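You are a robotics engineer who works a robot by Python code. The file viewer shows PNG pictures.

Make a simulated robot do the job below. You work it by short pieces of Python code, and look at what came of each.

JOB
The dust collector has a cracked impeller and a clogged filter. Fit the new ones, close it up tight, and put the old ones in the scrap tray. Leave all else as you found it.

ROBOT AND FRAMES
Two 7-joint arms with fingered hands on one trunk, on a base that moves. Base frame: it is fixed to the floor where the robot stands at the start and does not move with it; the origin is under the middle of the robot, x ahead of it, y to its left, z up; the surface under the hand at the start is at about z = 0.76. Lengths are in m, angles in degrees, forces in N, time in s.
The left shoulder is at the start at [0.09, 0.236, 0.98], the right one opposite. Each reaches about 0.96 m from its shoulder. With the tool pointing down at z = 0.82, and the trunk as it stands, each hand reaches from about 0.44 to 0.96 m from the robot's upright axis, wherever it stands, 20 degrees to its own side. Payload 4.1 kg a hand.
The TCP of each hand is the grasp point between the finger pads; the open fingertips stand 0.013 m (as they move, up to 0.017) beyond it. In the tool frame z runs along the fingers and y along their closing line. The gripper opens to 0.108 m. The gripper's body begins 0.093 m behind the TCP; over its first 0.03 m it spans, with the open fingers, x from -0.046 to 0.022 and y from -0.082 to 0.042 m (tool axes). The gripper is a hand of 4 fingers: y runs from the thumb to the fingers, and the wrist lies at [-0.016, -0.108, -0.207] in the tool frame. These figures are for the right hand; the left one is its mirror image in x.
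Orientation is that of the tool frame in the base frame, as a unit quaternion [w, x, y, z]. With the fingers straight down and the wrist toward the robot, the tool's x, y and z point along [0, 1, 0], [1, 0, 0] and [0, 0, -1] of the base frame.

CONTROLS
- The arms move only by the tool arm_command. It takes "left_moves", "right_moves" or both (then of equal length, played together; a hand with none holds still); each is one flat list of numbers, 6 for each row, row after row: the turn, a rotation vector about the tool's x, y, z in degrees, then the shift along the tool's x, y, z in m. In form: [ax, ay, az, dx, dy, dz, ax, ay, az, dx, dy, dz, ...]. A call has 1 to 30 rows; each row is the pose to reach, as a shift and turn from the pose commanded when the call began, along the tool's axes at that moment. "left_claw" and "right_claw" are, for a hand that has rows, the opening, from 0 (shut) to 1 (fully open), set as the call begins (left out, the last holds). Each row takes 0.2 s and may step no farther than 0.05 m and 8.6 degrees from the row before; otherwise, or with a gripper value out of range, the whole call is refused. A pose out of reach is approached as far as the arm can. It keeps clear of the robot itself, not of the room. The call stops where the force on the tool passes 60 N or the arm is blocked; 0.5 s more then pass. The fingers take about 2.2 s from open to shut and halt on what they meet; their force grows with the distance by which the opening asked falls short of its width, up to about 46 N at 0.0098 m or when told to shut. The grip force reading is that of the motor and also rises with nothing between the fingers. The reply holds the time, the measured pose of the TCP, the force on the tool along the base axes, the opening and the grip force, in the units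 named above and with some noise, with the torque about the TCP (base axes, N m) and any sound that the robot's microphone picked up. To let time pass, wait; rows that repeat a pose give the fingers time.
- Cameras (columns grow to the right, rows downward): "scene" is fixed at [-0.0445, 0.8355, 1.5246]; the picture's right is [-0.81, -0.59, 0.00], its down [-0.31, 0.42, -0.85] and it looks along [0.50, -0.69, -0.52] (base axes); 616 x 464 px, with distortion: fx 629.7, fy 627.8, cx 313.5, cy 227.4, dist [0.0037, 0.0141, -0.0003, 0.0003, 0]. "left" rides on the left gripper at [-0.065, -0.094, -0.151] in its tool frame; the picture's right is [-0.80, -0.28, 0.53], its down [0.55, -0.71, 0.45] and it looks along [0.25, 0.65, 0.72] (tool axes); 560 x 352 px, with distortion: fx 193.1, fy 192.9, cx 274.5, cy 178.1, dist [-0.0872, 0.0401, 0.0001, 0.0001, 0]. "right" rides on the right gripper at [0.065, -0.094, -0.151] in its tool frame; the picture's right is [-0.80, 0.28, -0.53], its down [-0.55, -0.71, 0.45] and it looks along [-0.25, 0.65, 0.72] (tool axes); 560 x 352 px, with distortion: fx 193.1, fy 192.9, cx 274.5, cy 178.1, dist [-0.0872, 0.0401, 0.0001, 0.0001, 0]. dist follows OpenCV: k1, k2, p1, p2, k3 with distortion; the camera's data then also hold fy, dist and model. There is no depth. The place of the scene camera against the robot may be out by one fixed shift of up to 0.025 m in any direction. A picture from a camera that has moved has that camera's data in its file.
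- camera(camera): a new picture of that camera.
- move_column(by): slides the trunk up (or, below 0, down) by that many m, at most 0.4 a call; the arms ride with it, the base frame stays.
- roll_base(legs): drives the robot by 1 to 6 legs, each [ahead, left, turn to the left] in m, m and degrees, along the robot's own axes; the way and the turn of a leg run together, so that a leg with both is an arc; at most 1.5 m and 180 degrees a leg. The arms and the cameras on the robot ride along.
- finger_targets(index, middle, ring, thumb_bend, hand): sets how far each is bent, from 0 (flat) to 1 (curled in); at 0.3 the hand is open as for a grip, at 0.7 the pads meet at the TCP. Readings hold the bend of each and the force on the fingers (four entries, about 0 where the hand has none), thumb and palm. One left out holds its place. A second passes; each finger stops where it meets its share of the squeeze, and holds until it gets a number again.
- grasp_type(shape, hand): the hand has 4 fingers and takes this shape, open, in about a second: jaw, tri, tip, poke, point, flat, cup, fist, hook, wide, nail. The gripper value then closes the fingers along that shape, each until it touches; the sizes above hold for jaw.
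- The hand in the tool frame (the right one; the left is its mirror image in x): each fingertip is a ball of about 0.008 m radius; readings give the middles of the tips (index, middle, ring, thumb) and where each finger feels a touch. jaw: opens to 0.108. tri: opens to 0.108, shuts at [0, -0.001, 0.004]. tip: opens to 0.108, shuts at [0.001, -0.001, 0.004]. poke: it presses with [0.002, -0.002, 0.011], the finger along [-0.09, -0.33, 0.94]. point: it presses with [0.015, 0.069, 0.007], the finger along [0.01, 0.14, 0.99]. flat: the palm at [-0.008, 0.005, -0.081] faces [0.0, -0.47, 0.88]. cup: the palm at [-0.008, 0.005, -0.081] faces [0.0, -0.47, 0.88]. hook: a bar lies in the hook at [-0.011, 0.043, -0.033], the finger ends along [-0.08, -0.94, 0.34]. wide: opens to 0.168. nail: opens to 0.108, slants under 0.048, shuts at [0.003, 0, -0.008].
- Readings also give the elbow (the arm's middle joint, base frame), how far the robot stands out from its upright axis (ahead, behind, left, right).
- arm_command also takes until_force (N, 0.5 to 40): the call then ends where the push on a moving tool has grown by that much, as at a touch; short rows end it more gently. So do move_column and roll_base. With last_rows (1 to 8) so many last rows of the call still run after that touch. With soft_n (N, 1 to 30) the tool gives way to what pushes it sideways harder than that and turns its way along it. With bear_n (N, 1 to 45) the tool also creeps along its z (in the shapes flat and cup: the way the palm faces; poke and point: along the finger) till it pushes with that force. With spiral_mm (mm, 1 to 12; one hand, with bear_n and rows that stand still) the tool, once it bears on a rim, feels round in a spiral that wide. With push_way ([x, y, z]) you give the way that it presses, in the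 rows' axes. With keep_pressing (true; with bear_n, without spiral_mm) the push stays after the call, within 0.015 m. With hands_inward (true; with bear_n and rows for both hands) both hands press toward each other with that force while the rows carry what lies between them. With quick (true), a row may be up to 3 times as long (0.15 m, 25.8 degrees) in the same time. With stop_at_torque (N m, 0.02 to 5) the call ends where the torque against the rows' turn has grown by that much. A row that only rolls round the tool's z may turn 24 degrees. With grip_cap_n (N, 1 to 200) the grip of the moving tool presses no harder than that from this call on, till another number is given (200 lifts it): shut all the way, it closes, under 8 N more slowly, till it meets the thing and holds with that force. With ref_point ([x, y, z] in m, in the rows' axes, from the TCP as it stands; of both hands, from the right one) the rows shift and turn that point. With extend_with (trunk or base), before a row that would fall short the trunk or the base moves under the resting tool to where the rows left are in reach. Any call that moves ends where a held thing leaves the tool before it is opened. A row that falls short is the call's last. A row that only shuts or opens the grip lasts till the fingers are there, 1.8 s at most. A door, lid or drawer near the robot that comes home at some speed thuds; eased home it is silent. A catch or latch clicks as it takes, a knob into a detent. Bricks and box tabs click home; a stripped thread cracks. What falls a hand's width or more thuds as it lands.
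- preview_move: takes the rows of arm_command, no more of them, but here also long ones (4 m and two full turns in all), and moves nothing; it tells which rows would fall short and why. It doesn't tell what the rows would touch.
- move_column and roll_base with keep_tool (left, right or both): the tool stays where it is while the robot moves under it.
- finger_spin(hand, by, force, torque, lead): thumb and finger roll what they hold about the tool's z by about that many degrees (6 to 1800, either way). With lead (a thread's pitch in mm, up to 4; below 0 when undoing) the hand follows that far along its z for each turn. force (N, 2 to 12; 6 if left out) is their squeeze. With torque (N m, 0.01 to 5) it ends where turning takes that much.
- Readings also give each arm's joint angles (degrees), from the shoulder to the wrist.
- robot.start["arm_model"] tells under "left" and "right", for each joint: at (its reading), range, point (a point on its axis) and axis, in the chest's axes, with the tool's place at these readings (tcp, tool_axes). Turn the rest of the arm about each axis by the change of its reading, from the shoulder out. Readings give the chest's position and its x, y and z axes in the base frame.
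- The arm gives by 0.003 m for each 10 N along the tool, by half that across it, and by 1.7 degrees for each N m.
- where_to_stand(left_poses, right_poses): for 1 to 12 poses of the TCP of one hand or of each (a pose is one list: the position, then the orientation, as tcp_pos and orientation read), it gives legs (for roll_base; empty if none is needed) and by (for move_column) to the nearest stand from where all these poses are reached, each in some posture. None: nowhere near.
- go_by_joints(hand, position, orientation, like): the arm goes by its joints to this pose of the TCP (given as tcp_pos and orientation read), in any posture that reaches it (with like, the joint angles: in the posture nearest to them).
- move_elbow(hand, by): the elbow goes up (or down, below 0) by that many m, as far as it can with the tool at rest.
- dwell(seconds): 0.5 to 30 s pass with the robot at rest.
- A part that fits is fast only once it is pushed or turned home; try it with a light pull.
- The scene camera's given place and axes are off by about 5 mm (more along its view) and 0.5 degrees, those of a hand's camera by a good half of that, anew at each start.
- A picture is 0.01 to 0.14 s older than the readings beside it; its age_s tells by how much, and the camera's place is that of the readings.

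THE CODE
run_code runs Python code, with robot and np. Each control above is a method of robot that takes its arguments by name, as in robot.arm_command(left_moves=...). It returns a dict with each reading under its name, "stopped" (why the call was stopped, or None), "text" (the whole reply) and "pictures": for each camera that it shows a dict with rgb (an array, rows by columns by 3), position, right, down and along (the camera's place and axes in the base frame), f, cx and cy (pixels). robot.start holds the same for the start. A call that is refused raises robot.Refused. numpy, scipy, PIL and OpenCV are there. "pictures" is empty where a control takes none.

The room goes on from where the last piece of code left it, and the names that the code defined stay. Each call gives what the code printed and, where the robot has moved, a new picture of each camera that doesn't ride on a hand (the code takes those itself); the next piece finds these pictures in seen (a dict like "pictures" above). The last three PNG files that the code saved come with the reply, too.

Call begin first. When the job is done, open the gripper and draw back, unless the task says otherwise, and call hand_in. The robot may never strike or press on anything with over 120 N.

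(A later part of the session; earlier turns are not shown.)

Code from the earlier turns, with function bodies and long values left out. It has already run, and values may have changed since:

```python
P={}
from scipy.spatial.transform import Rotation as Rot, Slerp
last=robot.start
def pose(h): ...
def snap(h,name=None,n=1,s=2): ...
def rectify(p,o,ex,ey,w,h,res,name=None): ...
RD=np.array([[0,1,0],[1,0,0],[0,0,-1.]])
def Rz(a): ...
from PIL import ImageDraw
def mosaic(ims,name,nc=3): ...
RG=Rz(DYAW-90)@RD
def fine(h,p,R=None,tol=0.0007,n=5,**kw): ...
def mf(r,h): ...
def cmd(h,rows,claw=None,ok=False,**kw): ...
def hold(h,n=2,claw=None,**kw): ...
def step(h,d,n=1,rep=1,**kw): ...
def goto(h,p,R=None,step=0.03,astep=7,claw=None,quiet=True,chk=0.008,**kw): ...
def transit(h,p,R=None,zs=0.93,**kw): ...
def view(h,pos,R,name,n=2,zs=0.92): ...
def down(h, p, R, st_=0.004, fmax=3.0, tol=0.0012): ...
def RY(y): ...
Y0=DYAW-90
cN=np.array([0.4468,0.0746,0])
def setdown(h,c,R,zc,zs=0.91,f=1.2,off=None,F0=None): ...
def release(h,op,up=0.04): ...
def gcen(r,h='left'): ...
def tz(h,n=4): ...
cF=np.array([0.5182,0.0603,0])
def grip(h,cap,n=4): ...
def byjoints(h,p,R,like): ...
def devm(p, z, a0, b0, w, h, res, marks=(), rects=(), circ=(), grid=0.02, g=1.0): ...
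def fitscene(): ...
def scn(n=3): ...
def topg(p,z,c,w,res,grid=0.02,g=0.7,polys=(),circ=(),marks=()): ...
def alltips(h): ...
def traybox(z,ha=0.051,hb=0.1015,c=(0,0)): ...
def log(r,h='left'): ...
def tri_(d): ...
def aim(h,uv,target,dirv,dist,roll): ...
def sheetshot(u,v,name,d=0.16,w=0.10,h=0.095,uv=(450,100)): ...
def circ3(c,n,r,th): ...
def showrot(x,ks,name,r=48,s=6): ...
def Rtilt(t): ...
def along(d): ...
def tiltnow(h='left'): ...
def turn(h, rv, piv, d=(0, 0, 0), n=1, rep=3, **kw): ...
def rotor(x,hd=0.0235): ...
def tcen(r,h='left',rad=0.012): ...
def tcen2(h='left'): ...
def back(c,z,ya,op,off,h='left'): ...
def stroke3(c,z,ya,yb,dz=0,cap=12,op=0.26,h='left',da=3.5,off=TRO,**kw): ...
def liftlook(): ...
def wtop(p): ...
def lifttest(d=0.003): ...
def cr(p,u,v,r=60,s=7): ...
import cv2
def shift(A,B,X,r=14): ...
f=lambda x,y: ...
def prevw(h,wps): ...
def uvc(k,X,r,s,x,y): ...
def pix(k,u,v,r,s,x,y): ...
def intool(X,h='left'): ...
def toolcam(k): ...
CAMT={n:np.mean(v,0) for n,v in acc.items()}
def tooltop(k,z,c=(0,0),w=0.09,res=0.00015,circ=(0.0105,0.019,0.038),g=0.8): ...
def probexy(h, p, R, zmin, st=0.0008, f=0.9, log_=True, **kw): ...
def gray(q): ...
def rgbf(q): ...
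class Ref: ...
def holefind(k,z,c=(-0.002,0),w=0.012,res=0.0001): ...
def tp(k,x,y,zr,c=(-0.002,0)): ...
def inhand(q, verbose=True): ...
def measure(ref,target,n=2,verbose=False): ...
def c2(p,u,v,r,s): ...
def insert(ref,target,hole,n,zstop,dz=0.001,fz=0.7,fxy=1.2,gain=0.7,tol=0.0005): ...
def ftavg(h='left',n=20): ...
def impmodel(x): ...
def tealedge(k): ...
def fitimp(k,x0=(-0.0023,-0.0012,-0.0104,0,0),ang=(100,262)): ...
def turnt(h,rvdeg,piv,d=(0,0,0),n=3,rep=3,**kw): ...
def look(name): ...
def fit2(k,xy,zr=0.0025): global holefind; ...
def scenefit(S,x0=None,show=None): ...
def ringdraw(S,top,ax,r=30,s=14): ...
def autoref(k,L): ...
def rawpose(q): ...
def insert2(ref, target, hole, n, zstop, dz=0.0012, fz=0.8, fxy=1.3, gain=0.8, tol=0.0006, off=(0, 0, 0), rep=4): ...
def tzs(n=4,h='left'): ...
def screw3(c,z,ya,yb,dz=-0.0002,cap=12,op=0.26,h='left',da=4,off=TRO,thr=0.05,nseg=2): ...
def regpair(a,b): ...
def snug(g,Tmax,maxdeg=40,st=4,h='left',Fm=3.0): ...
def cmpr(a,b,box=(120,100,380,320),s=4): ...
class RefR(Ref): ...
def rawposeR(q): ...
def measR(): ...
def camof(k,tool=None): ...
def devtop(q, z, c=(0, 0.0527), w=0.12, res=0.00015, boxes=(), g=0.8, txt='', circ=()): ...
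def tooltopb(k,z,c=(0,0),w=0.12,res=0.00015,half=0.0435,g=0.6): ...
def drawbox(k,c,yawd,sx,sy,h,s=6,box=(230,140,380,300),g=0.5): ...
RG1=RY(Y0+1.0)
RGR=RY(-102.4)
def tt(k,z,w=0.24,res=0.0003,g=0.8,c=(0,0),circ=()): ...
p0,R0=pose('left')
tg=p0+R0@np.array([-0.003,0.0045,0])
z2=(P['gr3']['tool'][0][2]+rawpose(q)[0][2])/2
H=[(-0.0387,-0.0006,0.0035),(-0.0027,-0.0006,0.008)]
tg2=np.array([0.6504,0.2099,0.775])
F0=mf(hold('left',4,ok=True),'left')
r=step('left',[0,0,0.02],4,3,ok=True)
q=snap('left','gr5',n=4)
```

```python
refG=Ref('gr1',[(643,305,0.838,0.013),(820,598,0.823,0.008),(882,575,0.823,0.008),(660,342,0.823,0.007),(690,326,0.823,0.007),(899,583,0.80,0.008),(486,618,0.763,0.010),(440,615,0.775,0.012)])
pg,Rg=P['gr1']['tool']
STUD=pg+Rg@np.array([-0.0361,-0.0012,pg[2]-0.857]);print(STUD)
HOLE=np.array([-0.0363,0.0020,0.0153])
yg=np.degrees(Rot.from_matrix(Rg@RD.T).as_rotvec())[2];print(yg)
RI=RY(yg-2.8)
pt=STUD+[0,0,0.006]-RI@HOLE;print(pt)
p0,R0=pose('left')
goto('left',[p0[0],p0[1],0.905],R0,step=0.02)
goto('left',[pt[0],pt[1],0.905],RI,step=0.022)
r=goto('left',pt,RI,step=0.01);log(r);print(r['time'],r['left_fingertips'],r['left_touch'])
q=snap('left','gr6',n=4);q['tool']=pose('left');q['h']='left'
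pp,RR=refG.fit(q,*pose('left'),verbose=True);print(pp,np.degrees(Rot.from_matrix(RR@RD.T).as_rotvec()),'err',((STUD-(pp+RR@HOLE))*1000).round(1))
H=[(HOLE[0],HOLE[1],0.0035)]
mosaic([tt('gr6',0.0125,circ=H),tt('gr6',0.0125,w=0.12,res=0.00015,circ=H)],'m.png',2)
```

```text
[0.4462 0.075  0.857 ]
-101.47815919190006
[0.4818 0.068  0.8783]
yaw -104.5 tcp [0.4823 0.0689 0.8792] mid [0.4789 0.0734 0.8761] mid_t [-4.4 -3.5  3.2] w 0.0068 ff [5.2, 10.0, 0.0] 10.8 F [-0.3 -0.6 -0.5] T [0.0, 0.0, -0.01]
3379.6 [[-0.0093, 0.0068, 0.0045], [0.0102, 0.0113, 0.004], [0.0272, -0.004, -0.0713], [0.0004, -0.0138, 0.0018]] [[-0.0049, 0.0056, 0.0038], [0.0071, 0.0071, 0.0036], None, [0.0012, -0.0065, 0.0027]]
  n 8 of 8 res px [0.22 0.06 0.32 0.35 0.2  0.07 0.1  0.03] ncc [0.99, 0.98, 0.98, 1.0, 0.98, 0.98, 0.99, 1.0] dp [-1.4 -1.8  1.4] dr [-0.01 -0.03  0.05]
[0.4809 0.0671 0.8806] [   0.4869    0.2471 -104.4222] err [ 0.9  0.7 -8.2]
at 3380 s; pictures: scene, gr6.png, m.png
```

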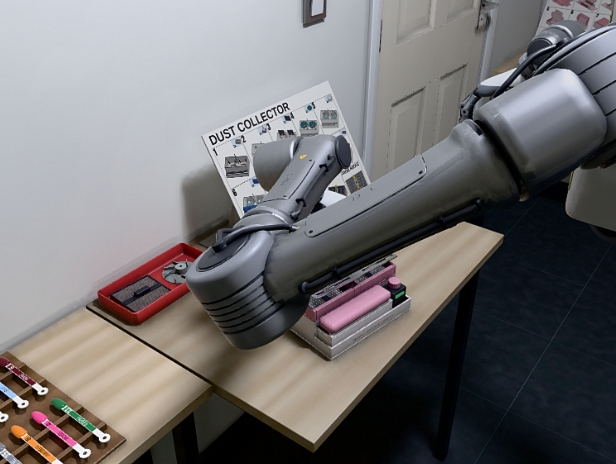

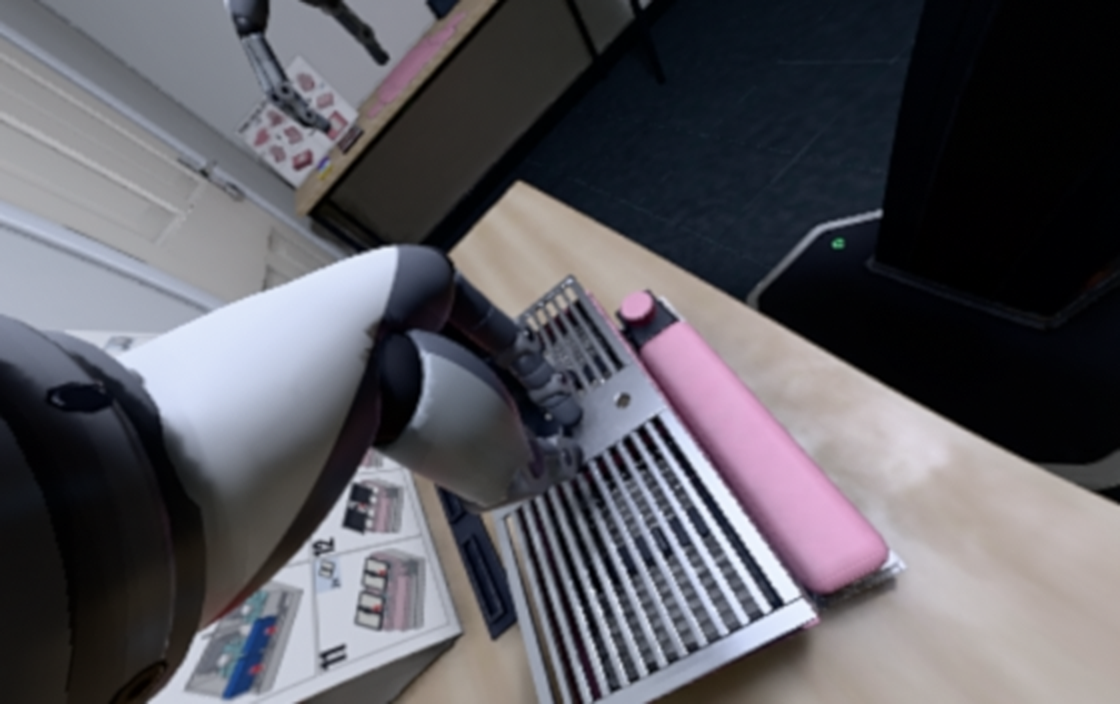

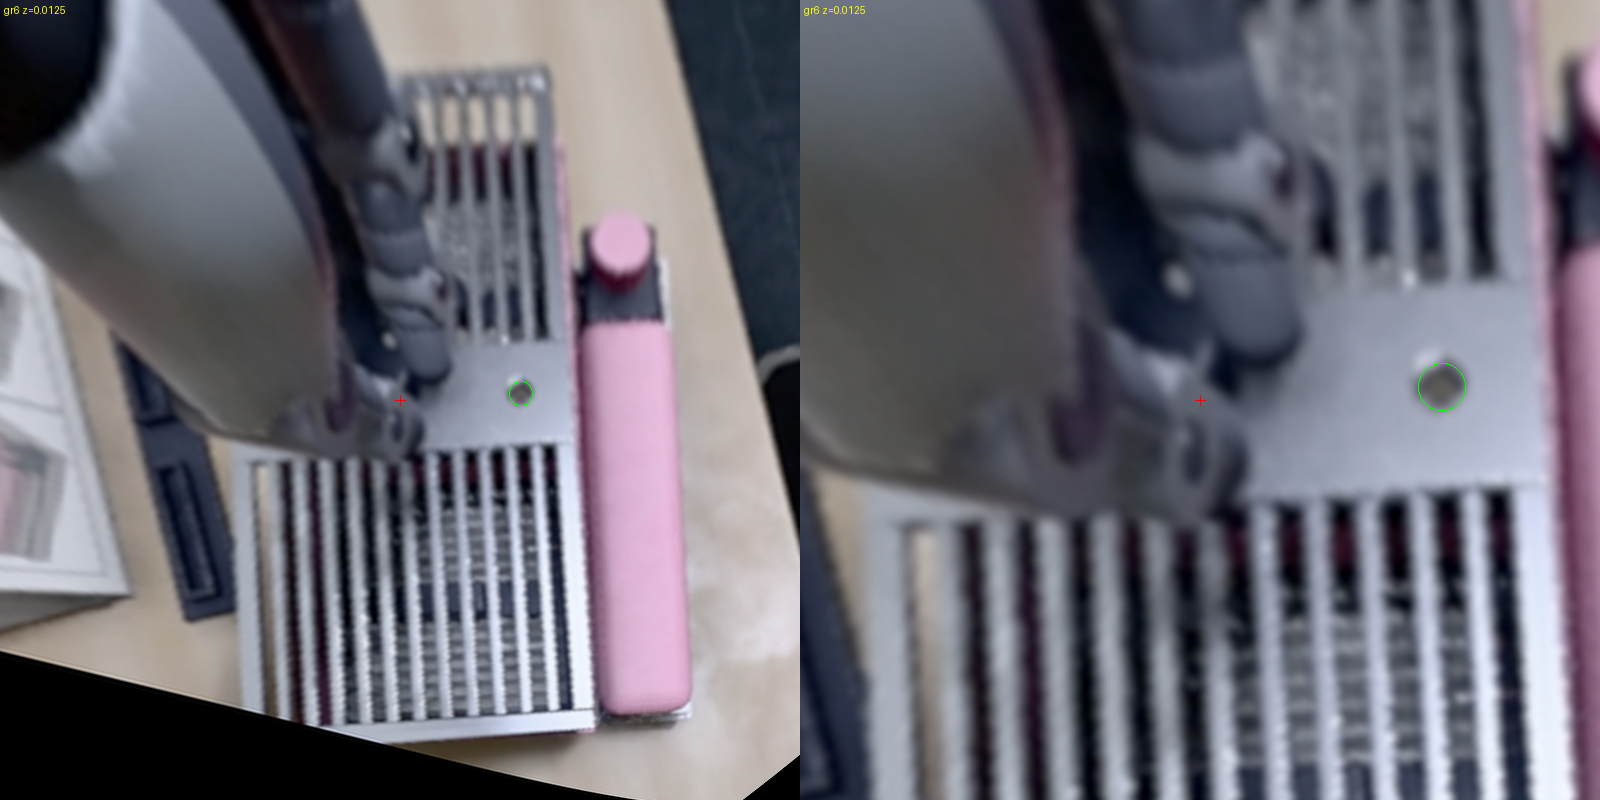

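```python
def grect(q):
    c=dict(q);c.update(CAMT);return cv2.GaussianBlur(rectify(c,[0.12,0.12,0.0125],[-1,0,0],[0,-1,0],0.24,0.24,0.0003).astype(np.float32).mean(2),(0,0),1.2)
GREF=grect(P['gr6'])
gm=np.zeros(GREF.shape,np.uint8);cv2.fillPoly(gm,[np.array([[460,335],[568,333],[590,722],[440,730],[435,470]])],1);cv2.circle(gm,(521,392),20,0,-1)
def gtrack(q):
    W=np.eye(2,3,dtype=np.float32)
    cc,W=cv2.findTransformECC(grect(q),GREF,W,cv2.MOTION_EUCLIDEAN,(cv2.TERM_CRITERIA_EPS|cv2.TERM_CRITERIA_COUNT,60,1e-6),gm,1)
    Wi=cv2.invertAffineTransform(W);h=Wi@np.array([520.5,392.5,1]);dy=-np.degrees(np.arctan2(Wi[1,0],Wi[0,0]))
    return np.array([(400-h[0])*0.0003,(400-h[1])*0.0003,0.0153]),3.95+dy,cc
for k in ('gr6','gr5'): 
    try: print(k,gtrack(P[k]))
    except Exception as e: print(k,e)
YSTUD=yg-0.7
def insertG(n,zstop,dz=0.0015,fz=0.9,fxy=1.3,gain=0.8,tol=0.0006,rep=3,track=True,yoff=0):
    global HOLE,GY
    def meas():
        global HOLE,GY
        q=snap('left',n=2);q['tool']=pose('left');q['h']='left'
        pp,RR=refG.fit(q,*pose('left'),it=2)
        if track: HOLE,GY,cc=gtrack(q)
        yy=np.degrees(Rot.from_matrix(RR@RD.T).as_rotvec())[2]
        return q,STUD-(pp+RR@HOLE),pp,YSTUD+yoff-(yy+GY)
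    q,e,pp,ey=meas();F=np.zeros(3)
    for i in range(n):
        ok=np.linalg.norm(e[:2])<tol and abs(ey)<0.5
        d=np.array([gain*e[0],gain*e[1],-(dz if ok or e[2]<-0.003 or e[2]>0.002 else dz*0.2)])
        a=0.8*ey;R_=pose('left')[1];h=HOLE*[1,1,0]
        dt=R_.T@d+h-Rz(-a)@h
        r=cmd('left',[[0,0,-a]+list(dt)]*rep,ok=True);F=mf(r,'left')-F0
        if F[2]>fz or np.linalg.norm(F[:2])>fxy: F=mf(hold('left',5,ok=True),'left')-F0
        q,e,pp,ey=meas()
        print('t %.1f'%r['time'],'vis',pp.round(4),'err',(e[:2]*1000).round(1),'eyaw %.2f'%ey,'depth %.1f'%(e[2]*1000),'hole',(HOLE[:2]*1000).round(1),'GY %.2f'%GY,'F',F.round(1),'ff',r['left_finger forces'][:2],r['left_finger forces'][4],'w',r['left_grip_width'])
        if F[2]>fz or np.linalg.norm(F[:2])>fxy or r['stopped'] or e[2]>zstop: break
    return q,e,pp,F
F0=np.array([0,0,-0.7])
q,e,pp,F=insertG(4,-0.0015,dz=0.002)
P['gr7']=q;H=[(HOLE[0],HOLE[1],0.0035)]
mosaic([tt('gr7',0.0125,circ=H),tt('gr7',0.0125,c=(-0.03,0),w=0.06,res=0.000075,circ=H)],'m.png',2)
```

```text
gr6 (array([-0.0362,  0.0023,  0.0153]), np.float32(3.95), 0.9999999902958553)
gr5 (array([-0.037 ,  0.0015,  0.0153]), np.float32(2.0236928), 0.9491181843917765)
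t 3380.7 vis [0.481  0.0673 0.8796] err [0.7 0.2] eyaw -0.28 depth -7.3 hole [-36.3   2.4] GY 3.57 F [ 0.3 -0.1  0.1] ff [4.9, 10.0] 10.8 w 0.0069
t 3381.8 vis [0.4816 0.0676 0.8771] err [ 0.1 -0.5] eyaw 0.17 depth -4.8 hole [-36.3   2.4] GY 3.63 F [-0.1  0.1  0. ] ff [4.4, 9.7] 10.3 w 0.0065
t 3382.9 vis [0.4817 0.0666 0.875 ] err [-0.1  0. ] eyaw 0.82 depth -2.7 hole [-36.4   1.9] GY 2.98 F [-0.   0.   0.2] ff [4.5, 9.5] 10.6 w 0.0064
t 3384.0 vis [0.4826 0.0677 0.8739] err [-0.9 -0.6] eyaw 0.00 depth -1.5 hole [-36.4   1.8] GY 2.99 F [ 0.3  0.2 -0.2] ff [4.3, 9.3] 10.6 w 0.0069
at 3384 s; pictures: scene, m.png
```

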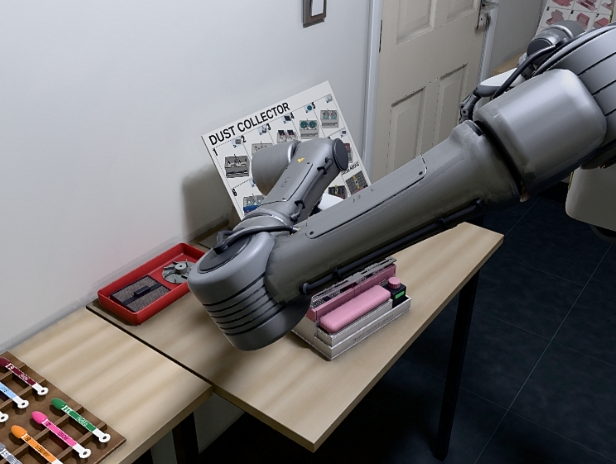

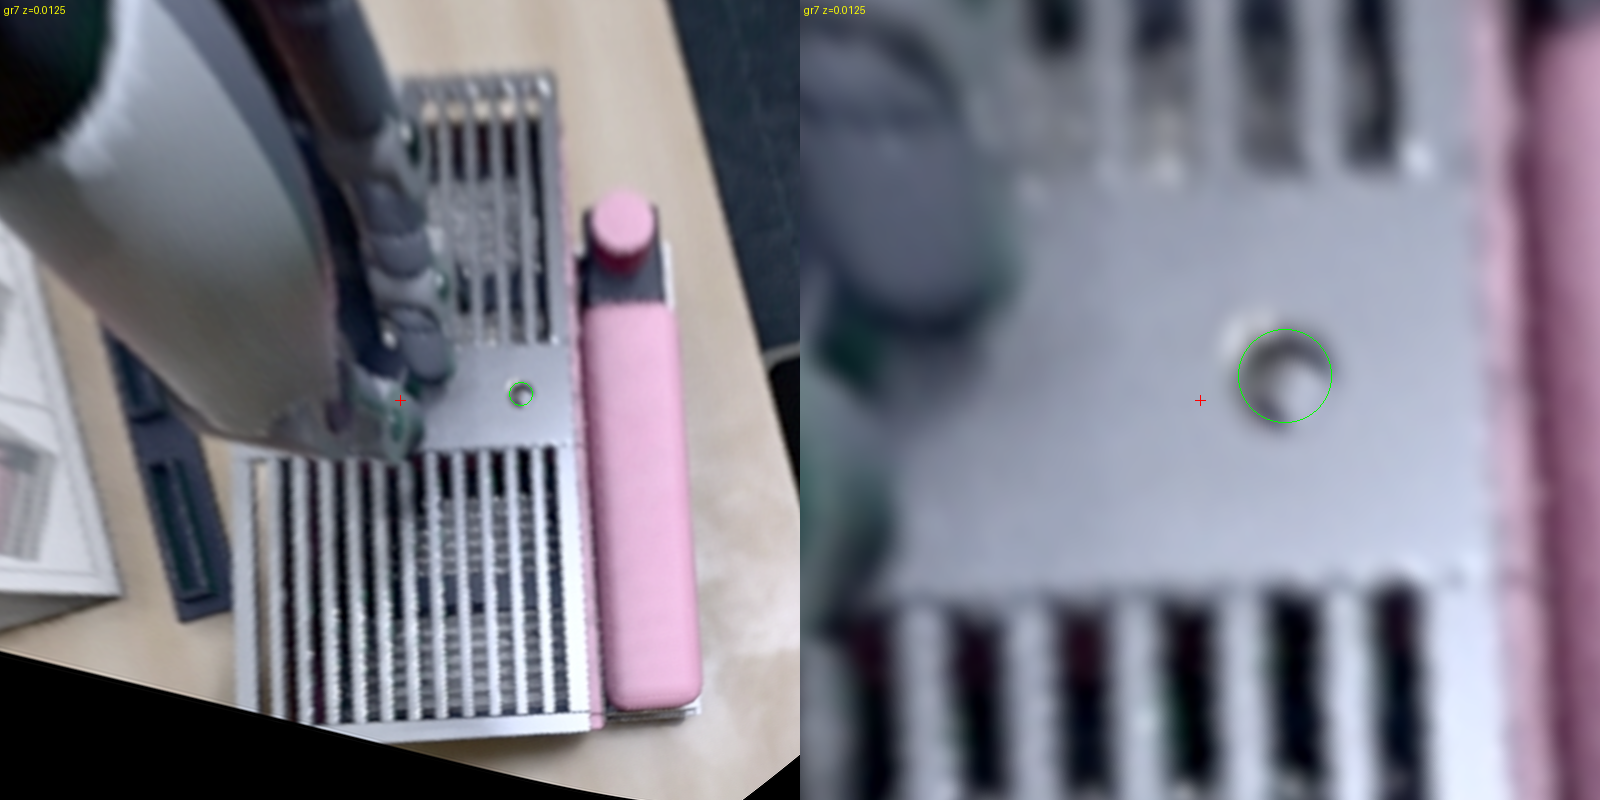

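```python
q,e,pp,F=insertG(7,0.004,dz=0.0012,tol=0.0007)
P['gr8']=q;H=[(HOLE[0],HOLE[1],0.0035)]
mosaic([tt('gr8',0.0125,circ=H),tt('gr8',0.0125,c=(-0.03,0),w=0.06,res=0.000075,circ=H)],'m.png',2);log(last)
```

```text
t 3385.1 vis [0.4815 0.0674 0.8738] err [ 0.2 -0.1] eyaw 0.01 depth -1.4 hole [-36.4   1.9] GY 2.98 F [-0.1 -0.1 -0.3] ff [4.3, 9.3] 10.5 w 0.0069
t 3386.2 vis [0.4819 0.0673 0.8726] err [-0.3 -0.2] eyaw 0.17 depth -0.1 hole [-36.3   1.6] GY 2.83 F [-0.3  0.1  0. ] ff [3.8, 9.3] 10.3 w 0.0063
t 3387.3 vis [0.4819 0.067  0.8711] err [-0.2  0.4] eyaw -0.49 depth 1.3 hole [-36.4   2. ] GY 3.47 F [-0.4  0.1 -0.1] ff [3.8, 9.2] 11.0 w 0.0064
t 3388.4 vis [0.4816 0.0672 0.87  ] err [-0.1  0.1] eyaw -0.62 depth 2.4 hole [-36.2   1.8] GY 3.59 F [ 0.2  0.1 -0.2] ff [3.5, 9.2] 10.2 w 0.0064
t 3389.5 vis [0.482  0.0674 0.8685] err [-0.3 -0.1] eyaw -0.44 depth 4.1 hole [-36.4   2.2] GY 3.87 F [-0.3  0.1 -0. ] ff [3.7, 8.9] 10.2 w 0.0071
yaw -105.7 tcp [0.4828 0.0691 0.8668] mid [0.4792 0.0731 0.8641] mid_t [-4.6 -2.8  2.6] w 0.0071 ff [3.7, 8.9, 0.0] 10.2 F [-0.3  0.1 -0.7] T [0.02, 0.01, 0.02]
at 3390 s; pictures: scene, m.png
```

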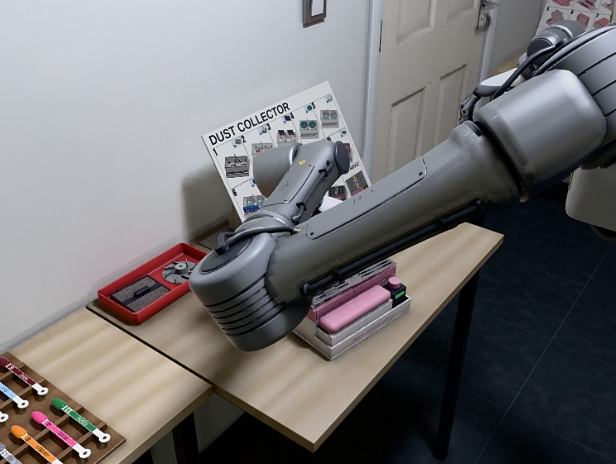

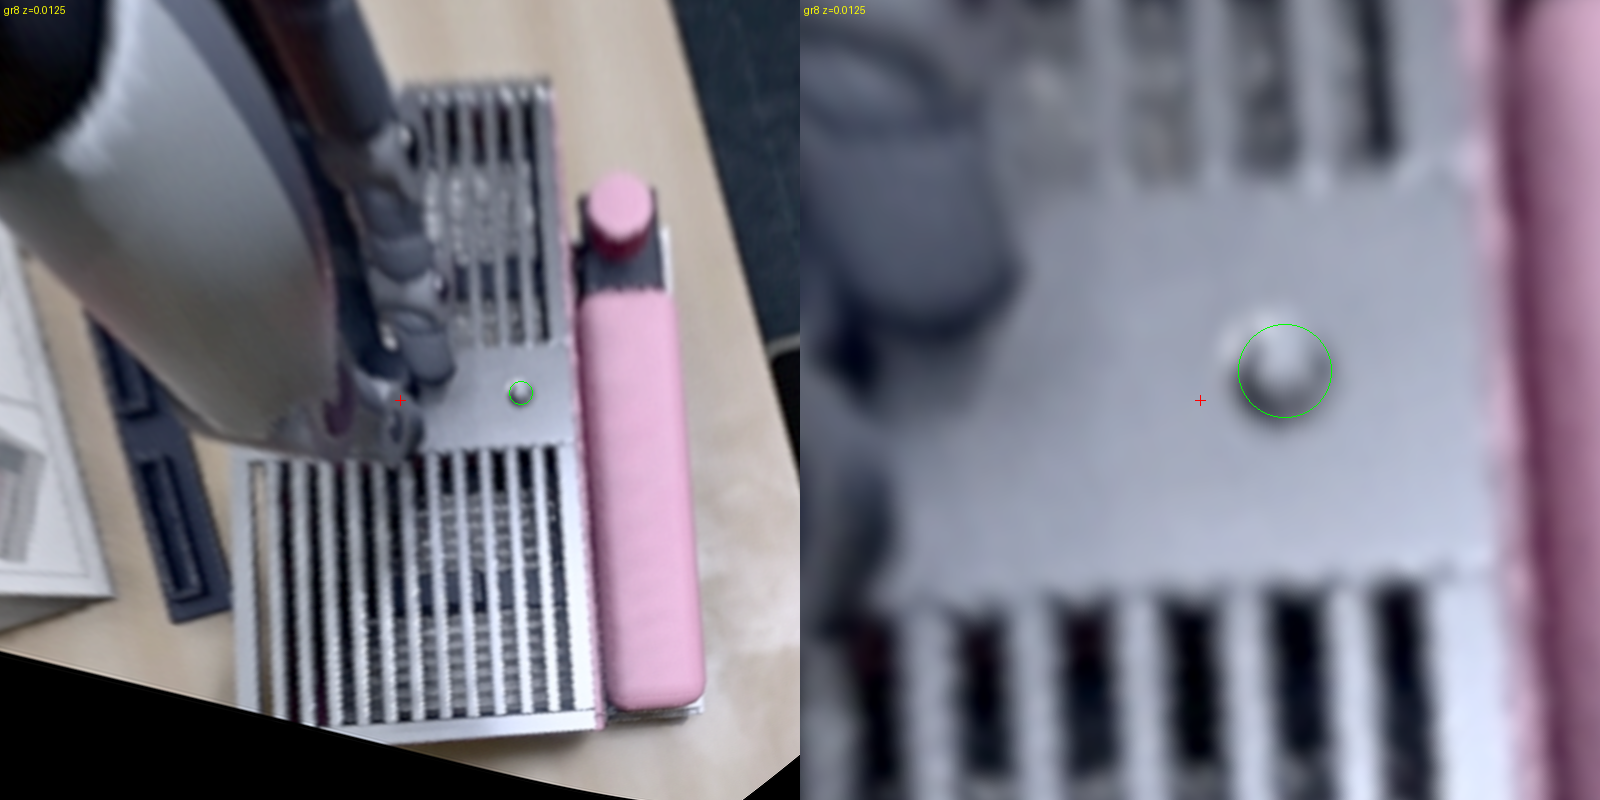

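```python
q,e,pp,F=insertG(9,0.0135,dz=0.0014,tol=0.001,fz=1.8,fxy=1.6,track=False,gain=0.6)
P['gr9']=q;H=[(HOLE[0],HOLE[1],0.0035)]
mosaic([tt('gr9',0.0125,circ=H),tt('g0',0.0125,circ=H)],'m.png',2);log(last);print(last['left_touch'])
```

```text
t 3390.6 vis [0.4816 0.0668 0.8685] err [-0.1  0.2] eyaw -0.03 depth 4.0 hole [-36.4   2.2] GY 3.87 F [0.3 1.5 0.3] ff [4.6, 10.3] 12.2 w 0.0071
t 3391.7 vis [0.4813 0.067  0.8671] err [ 0.3 -0.1] eyaw 0.01 depth 5.5 hole [-36.4   2.2] GY 3.87 F [0.2 0.8 0.1] ff [4.8, 11.1] 11.5 w 0.0077
t 3392.8 vis [0.4815 0.0668 0.8654] err [0.1 0.2] eyaw 0.01 depth 7.2 hole [-36.4   2.2] GY 3.87 F [0.6 1.6 0.3] ff [4.5, 10.1] 11.2 w 0.007
yaw -106.1 tcp [0.4826 0.0686 0.8648] mid [0.4789 0.0729 0.8617] mid_t [-4.8 -3.1  3. ] w 0.007 ff [3.4, 9.7, 0.1] 10.9 F [ 0.6  1.6 -0.4] T [-0.01, -0.02, 0.0]
[[-0.0045, 0.0046, 0.0035], [0.0063, 0.006, 0.0041], None, [0.0013, -0.0079, 0.0024]]
at 3394 s; pictures: scene, m.png
```

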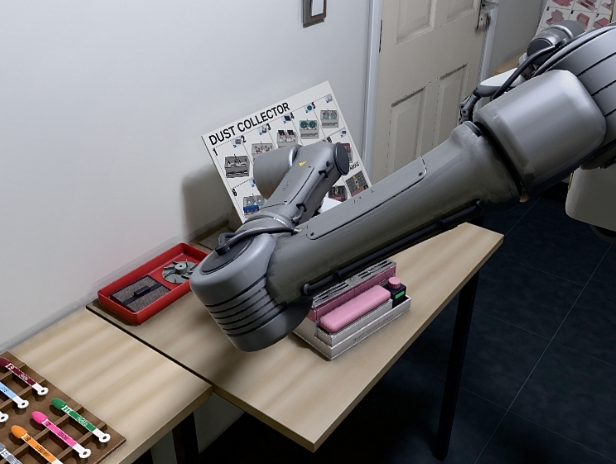

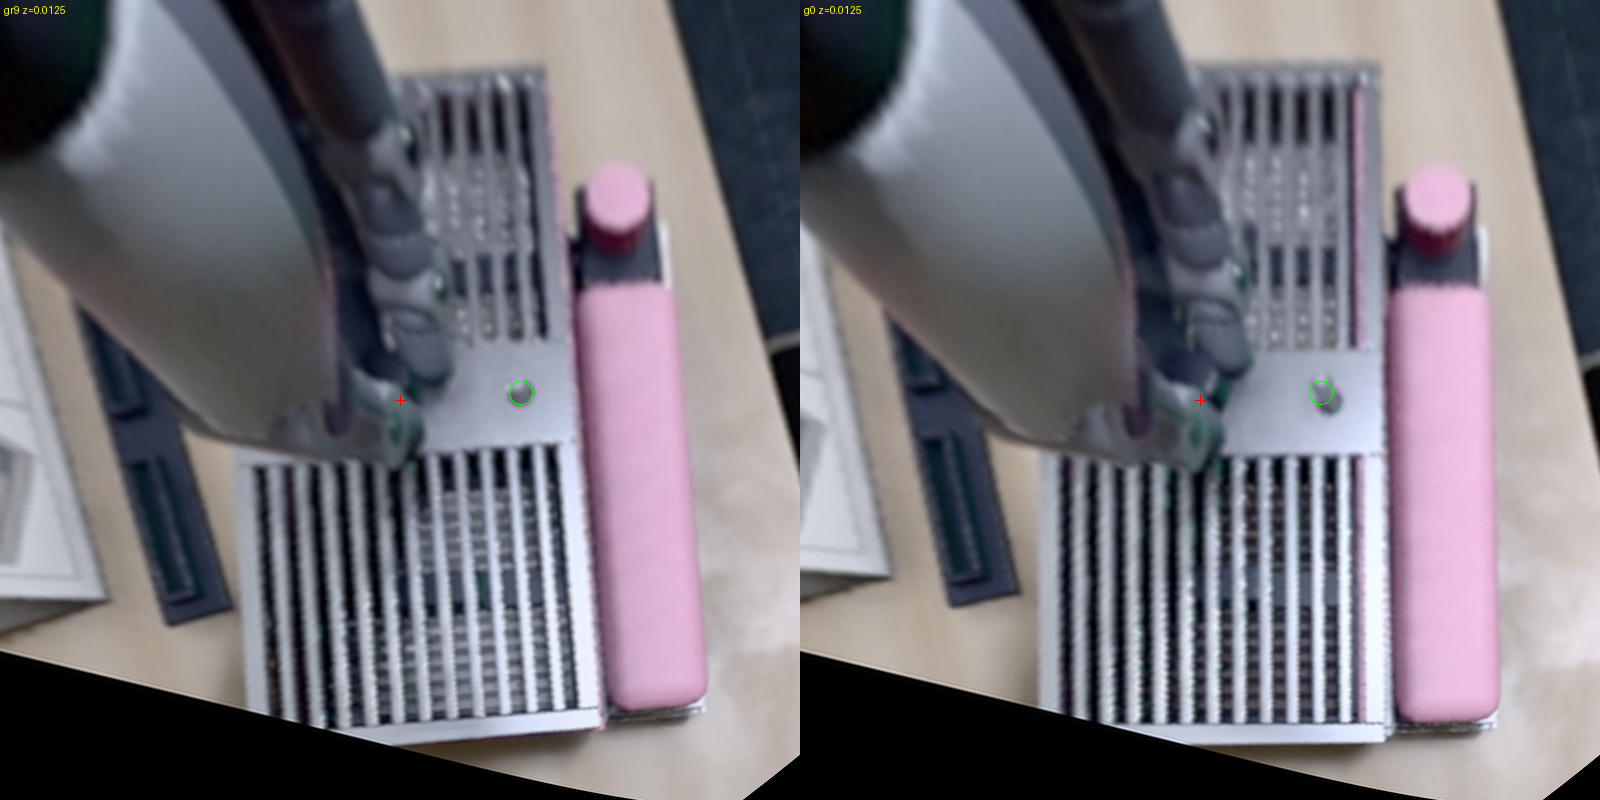

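```python
F=np.array([0.6,1.6,0.3])
for i in range(8):
    d=np.array([F[0]*0.0003,F[1]*0.0003,-0.0011]) if np.linalg.norm(F[:2])>0.6 else np.array([0,0,-0.0011])
    r=step('left',d,1,3,ok=True);F=mf(r,'left')-F0
    q=snap('left',n=2);q['tool']=pose('left');pp,RR=refG.fit(q,*pose('left'),it=2)
    print(r['time'],'vis',pp.round(4),'depth %.1f'%((STUD-(pp+RR@HOLE))[2]*1000),'F',F.round(1),r['left_finger forces'],r['left_grip_width'])
    if F[2]>2.0 or np.linalg.norm(F[:2])>3: break
P['gr10']=q
mosaic([tt('gr10',0.0125,circ=H),tt('g0',0.0125,circ=H)],'m.png',2);log(last);print(last['left_touch'])
```

```text
3395.6 vis [0.4821 0.067  0.8645] depth 8.0 F [0.  0.9 0.4] [3.2, 10.0, 0.1, 0.0, 11.4, 0.0] 0.0063
3396.9 vis [0.4818 0.0673 0.8636] depth 8.9 F [0.3 0.9 0.5] [3.2, 10.1, 0.1, 0.0, 11.2, 0.0] 0.0064
3398.2 vis [0.4814 0.0674 0.8626] depth 10.0 F [0.1 0.6 2.8] [2.8, 10.6, 0.0, 0.0, 11.3, 0.0] 0.006
yaw -106.1 tcp [0.483  0.068  0.8622] mid [0.4791 0.0723 0.8586] mid_t [-5.  -3.   3.6] w 0.006 ff [2.8, 10.6, 0.0] 11.3 F [0.1 0.6 2.1] T [-0.01, 0.01, 0.03]
[[-0.0047, 0.0041, 0.0043], [0.0065, 0.0058, 0.0034], None, [0.0011, -0.0065, 0.003]]
at 3398 s; pictures: scene, m.png
```

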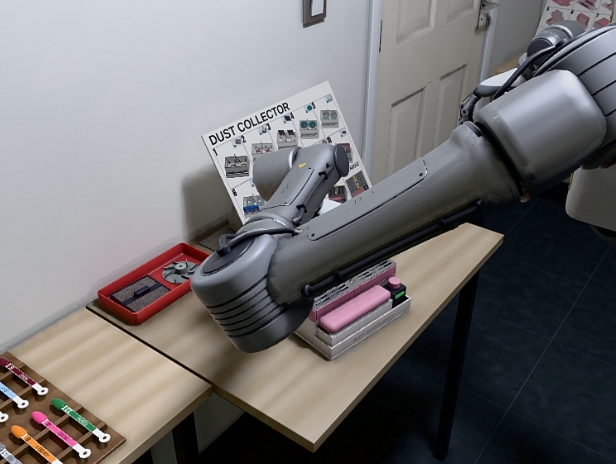

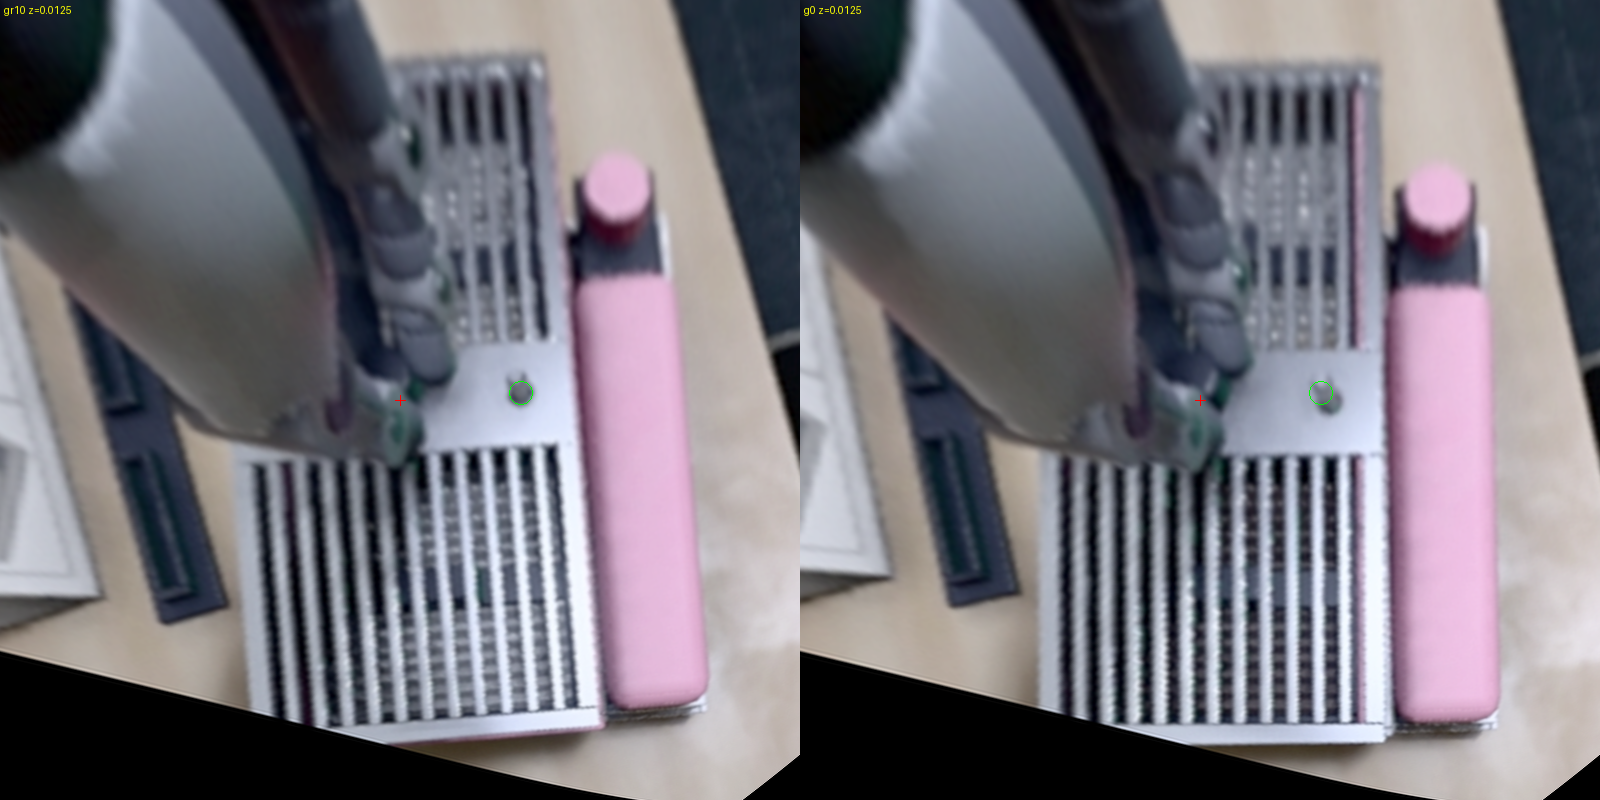

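```python
r=step('left',[0,0.0002,-0.0008],1,3,ok=True);log(r)
r=step('left',[0,0,0.001],1,3,ok=True);log(r)
r=hold('left',4,0.26,ok=True);log(r)
r=step('left',[0,0,0.02],4,1,ok=True);log(r)
goto('left',[0.485,0.066,0.92],RG,step=0.015)
for k,n in (('f1','p5'),('f2','p6')):
    p,R=P[k]['tool'];view('left',p,R,n,n=4,zs=0.915);print(n,pose('left')[0],last['left_elbow'],last['left_wrist_force'])
ims=[devtop(camof(k),0.8473,c=(-0.02,0.0),w=0.24,res=0.0003,txt=k,g=1.3,circ=[(0.036,0,0.0035),(-0.036,0,0.0035)]) for k in('p5','f1','p6','f2')]
mosaic(ims,'m.png',2)
```

```text
yaw -106.2 tcp [0.4827 0.068  0.8614] mid [0.4788 0.0723 0.8578] mid_t [-5.  -3.   3.6] w 0.006 ff [3.1, 9.8, 0.0] 11.1 F [-0.5 -0.4  2.3] T [-0.04, 0.0, 0.05]
yaw -106.1 tcp [0.4823 0.0681 0.8613] mid [0.4785 0.0723 0.8582] mid_t [-4.8 -3.   3.1] w 0.0075 ff [2.9, 8.9, 0.1] 10.0 F [ 0.4 -0.   0.8] T [-0.03, 0.02, 0.02]
yaw -106.1 tcp [0.4823 0.068  0.8615] mid [0.4789 0.0701 0.8581] mid_t [-3.8 -1.   3.4] w 0.0272 ff [0.0, 0.0, 0.1] 0.0 F [ 0.1  0.2 -0.2] T [0.02, 0.0, -0.02]
yaw -106.1 tcp [0.4824 0.0691 0.8815] mid [0.479  0.0712 0.8781] mid_t [-3.8 -1.   3.4] w 0.0272 ff [0.0, 0.0, 0.1] 0.0 F [0.6 0.1 0.5] T [0.01, 0.04, -0.02]
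p5 [0.5461 0.0355 0.919 ] [0.3933, 0.3975, 1.1483] [0.6, -0.2, -0.4]
p6 [0.5428 0.0825 0.9004] [0.3195, 0.4318, 1.0756] [-0.1, -0.8, 0.2]
at 3410 s; pictures: scene, p5.png, p6.png, m.png
```

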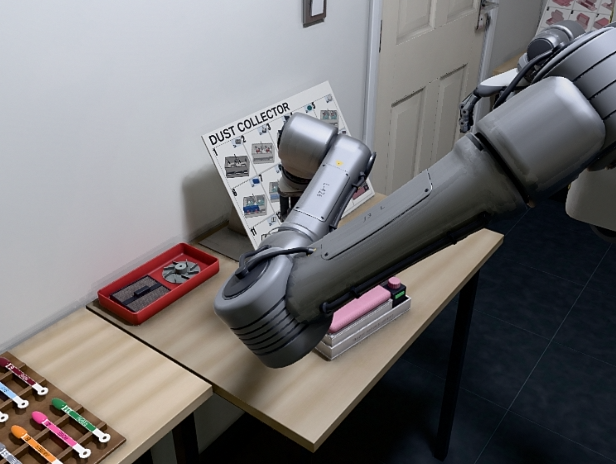

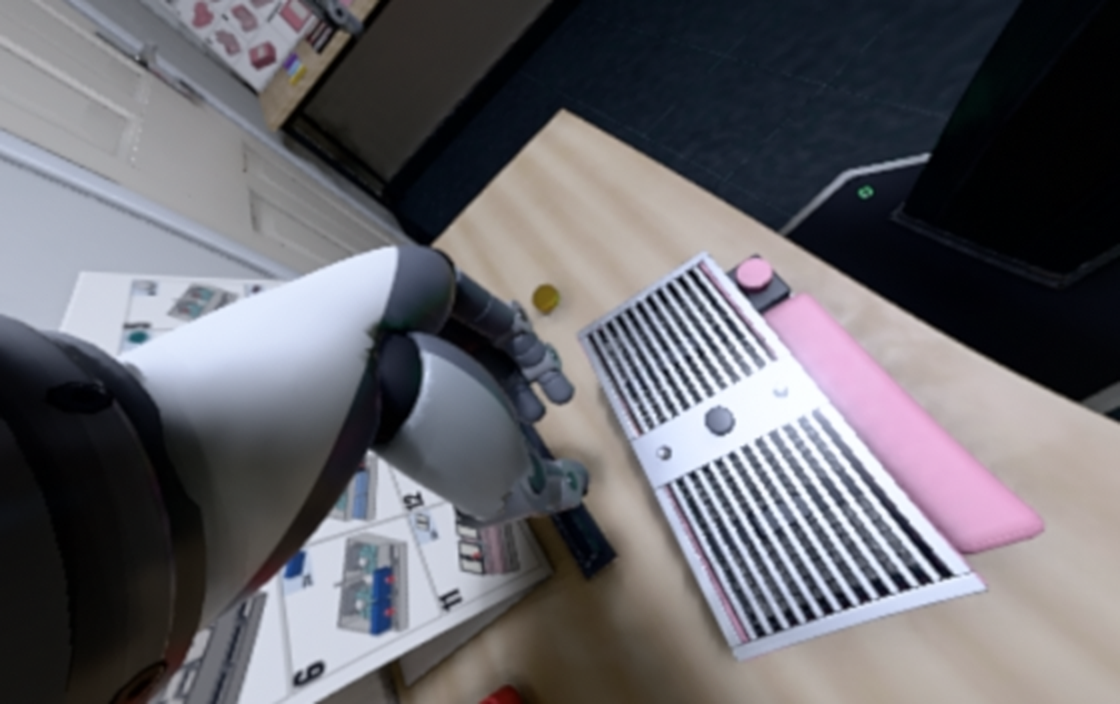

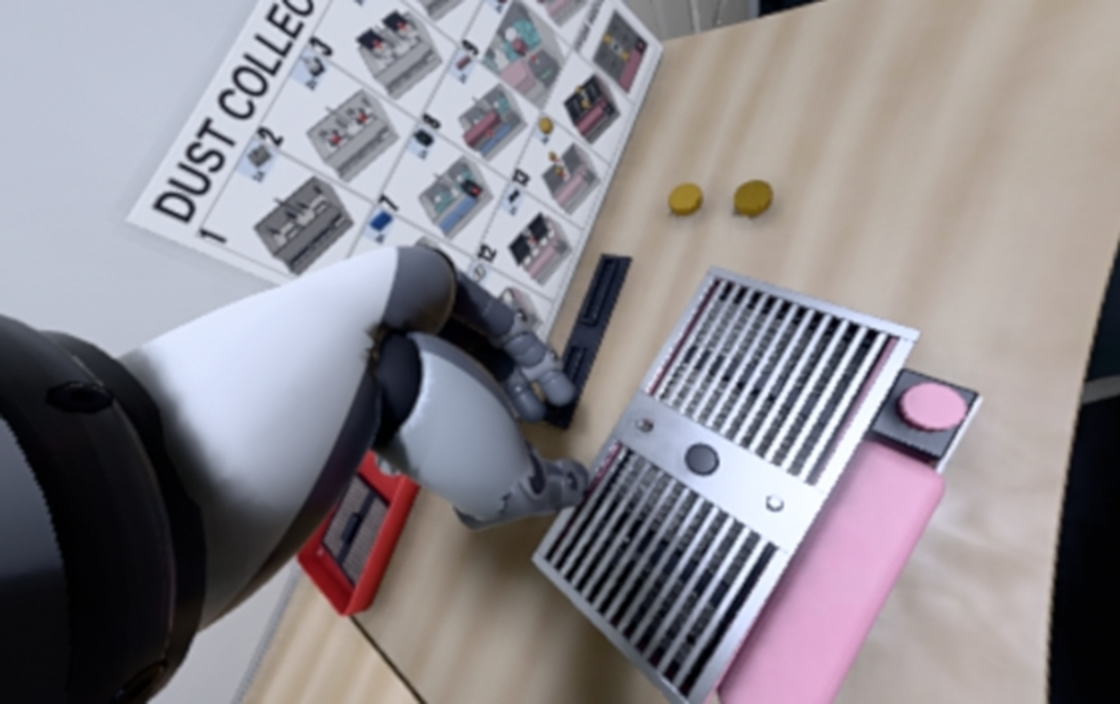

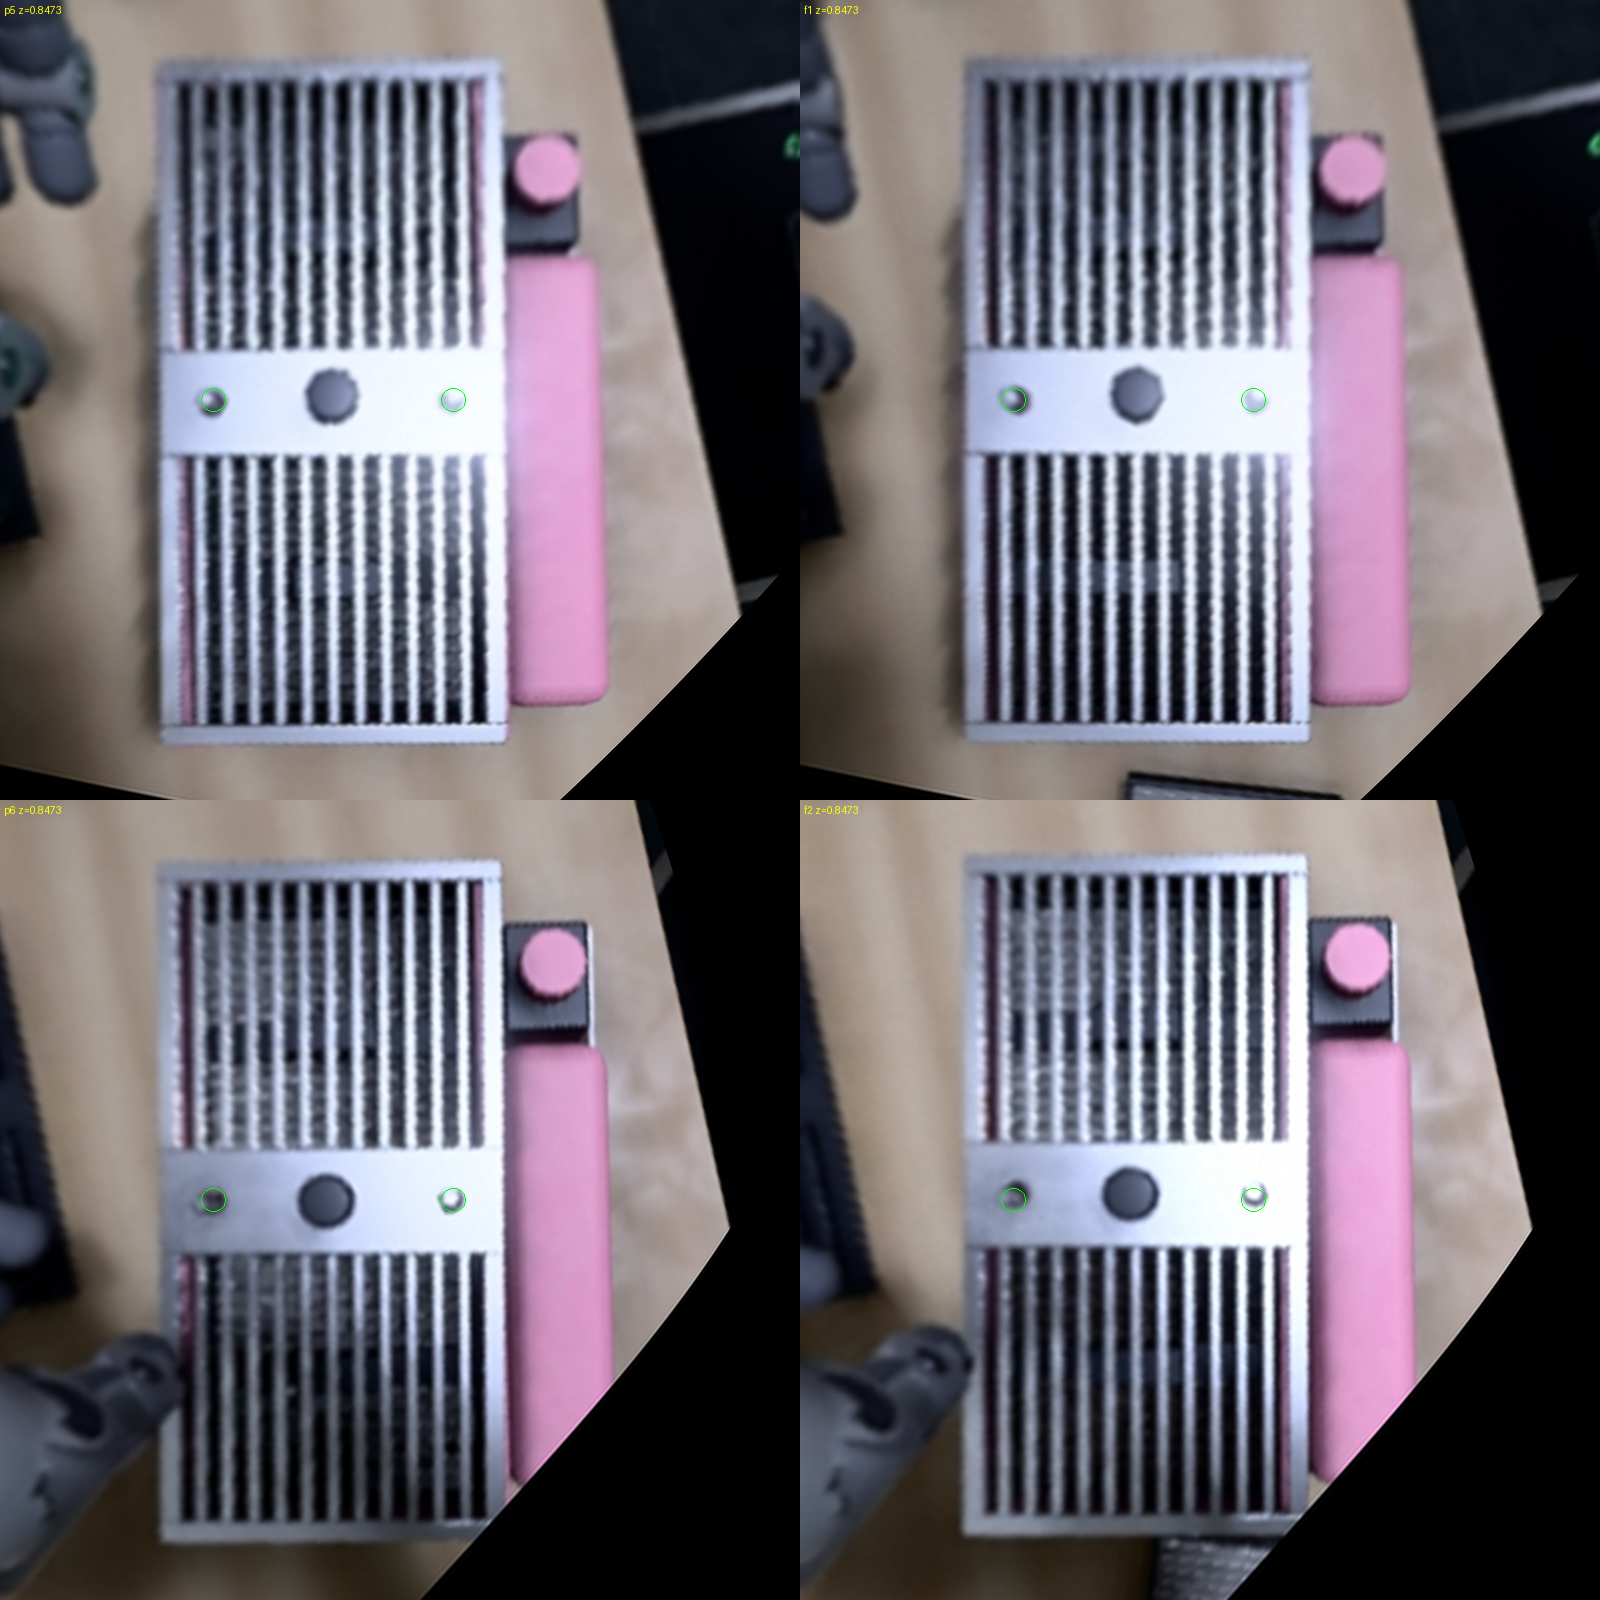

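```python
YN=Y0+22;RN=RY(YN)
goto('left',[0.53,0.07,0.92],RY(-60))
goto('left',[cF[0],cF[1],0.905],RN);hold('left',4,0.40)
fine('left',[cF[0],cF[1],0.877],RN)
q=snap('left','yF0',n=5);q['tool']=pose('left');q['h']='left';print(last['left_fingertips'])
goto('left',[cF[0],cF[1],0.895],RN)
goto('left',[cN[0],cN[1],0.895],RN)
fine('left',[cN[0],cN[1],0.877],RN)
q=snap('left','yN0',n=5);q['tool']=pose('left');q['h']='left'
H=[(0,0,0.0025)]
mosaic([tt(k,P[k]['tool'][0][2]-z,w=0.05,res=0.0000625,circ=H,g=1.2) for k in('yF0','yN0') for z in(0.857,0.8473)],'m.png',2)
```

```text
left at [0.5172 0.0606 0.8765] err mm [-1.   0.3 -0.5] F [-0.3, -0.3, 0.5] elbow [0.329, 0.4581, 1.1126]
[[-0.009, 0.0284, 0.004], [0.009, 0.0295, 0.0039], [0.0266, -0.0084, -0.0591], [0.003, -0.0301, 0.0027]]
left at [0.4472 0.0753 0.8782] err mm [0.4 0.7 1.2] F [-0.2, 0.0, 0.0] elbow [0.2859, 0.488, 1.0965]
at 3423 s; pictures: scene, yF0.png, yN0.png, m.png
```

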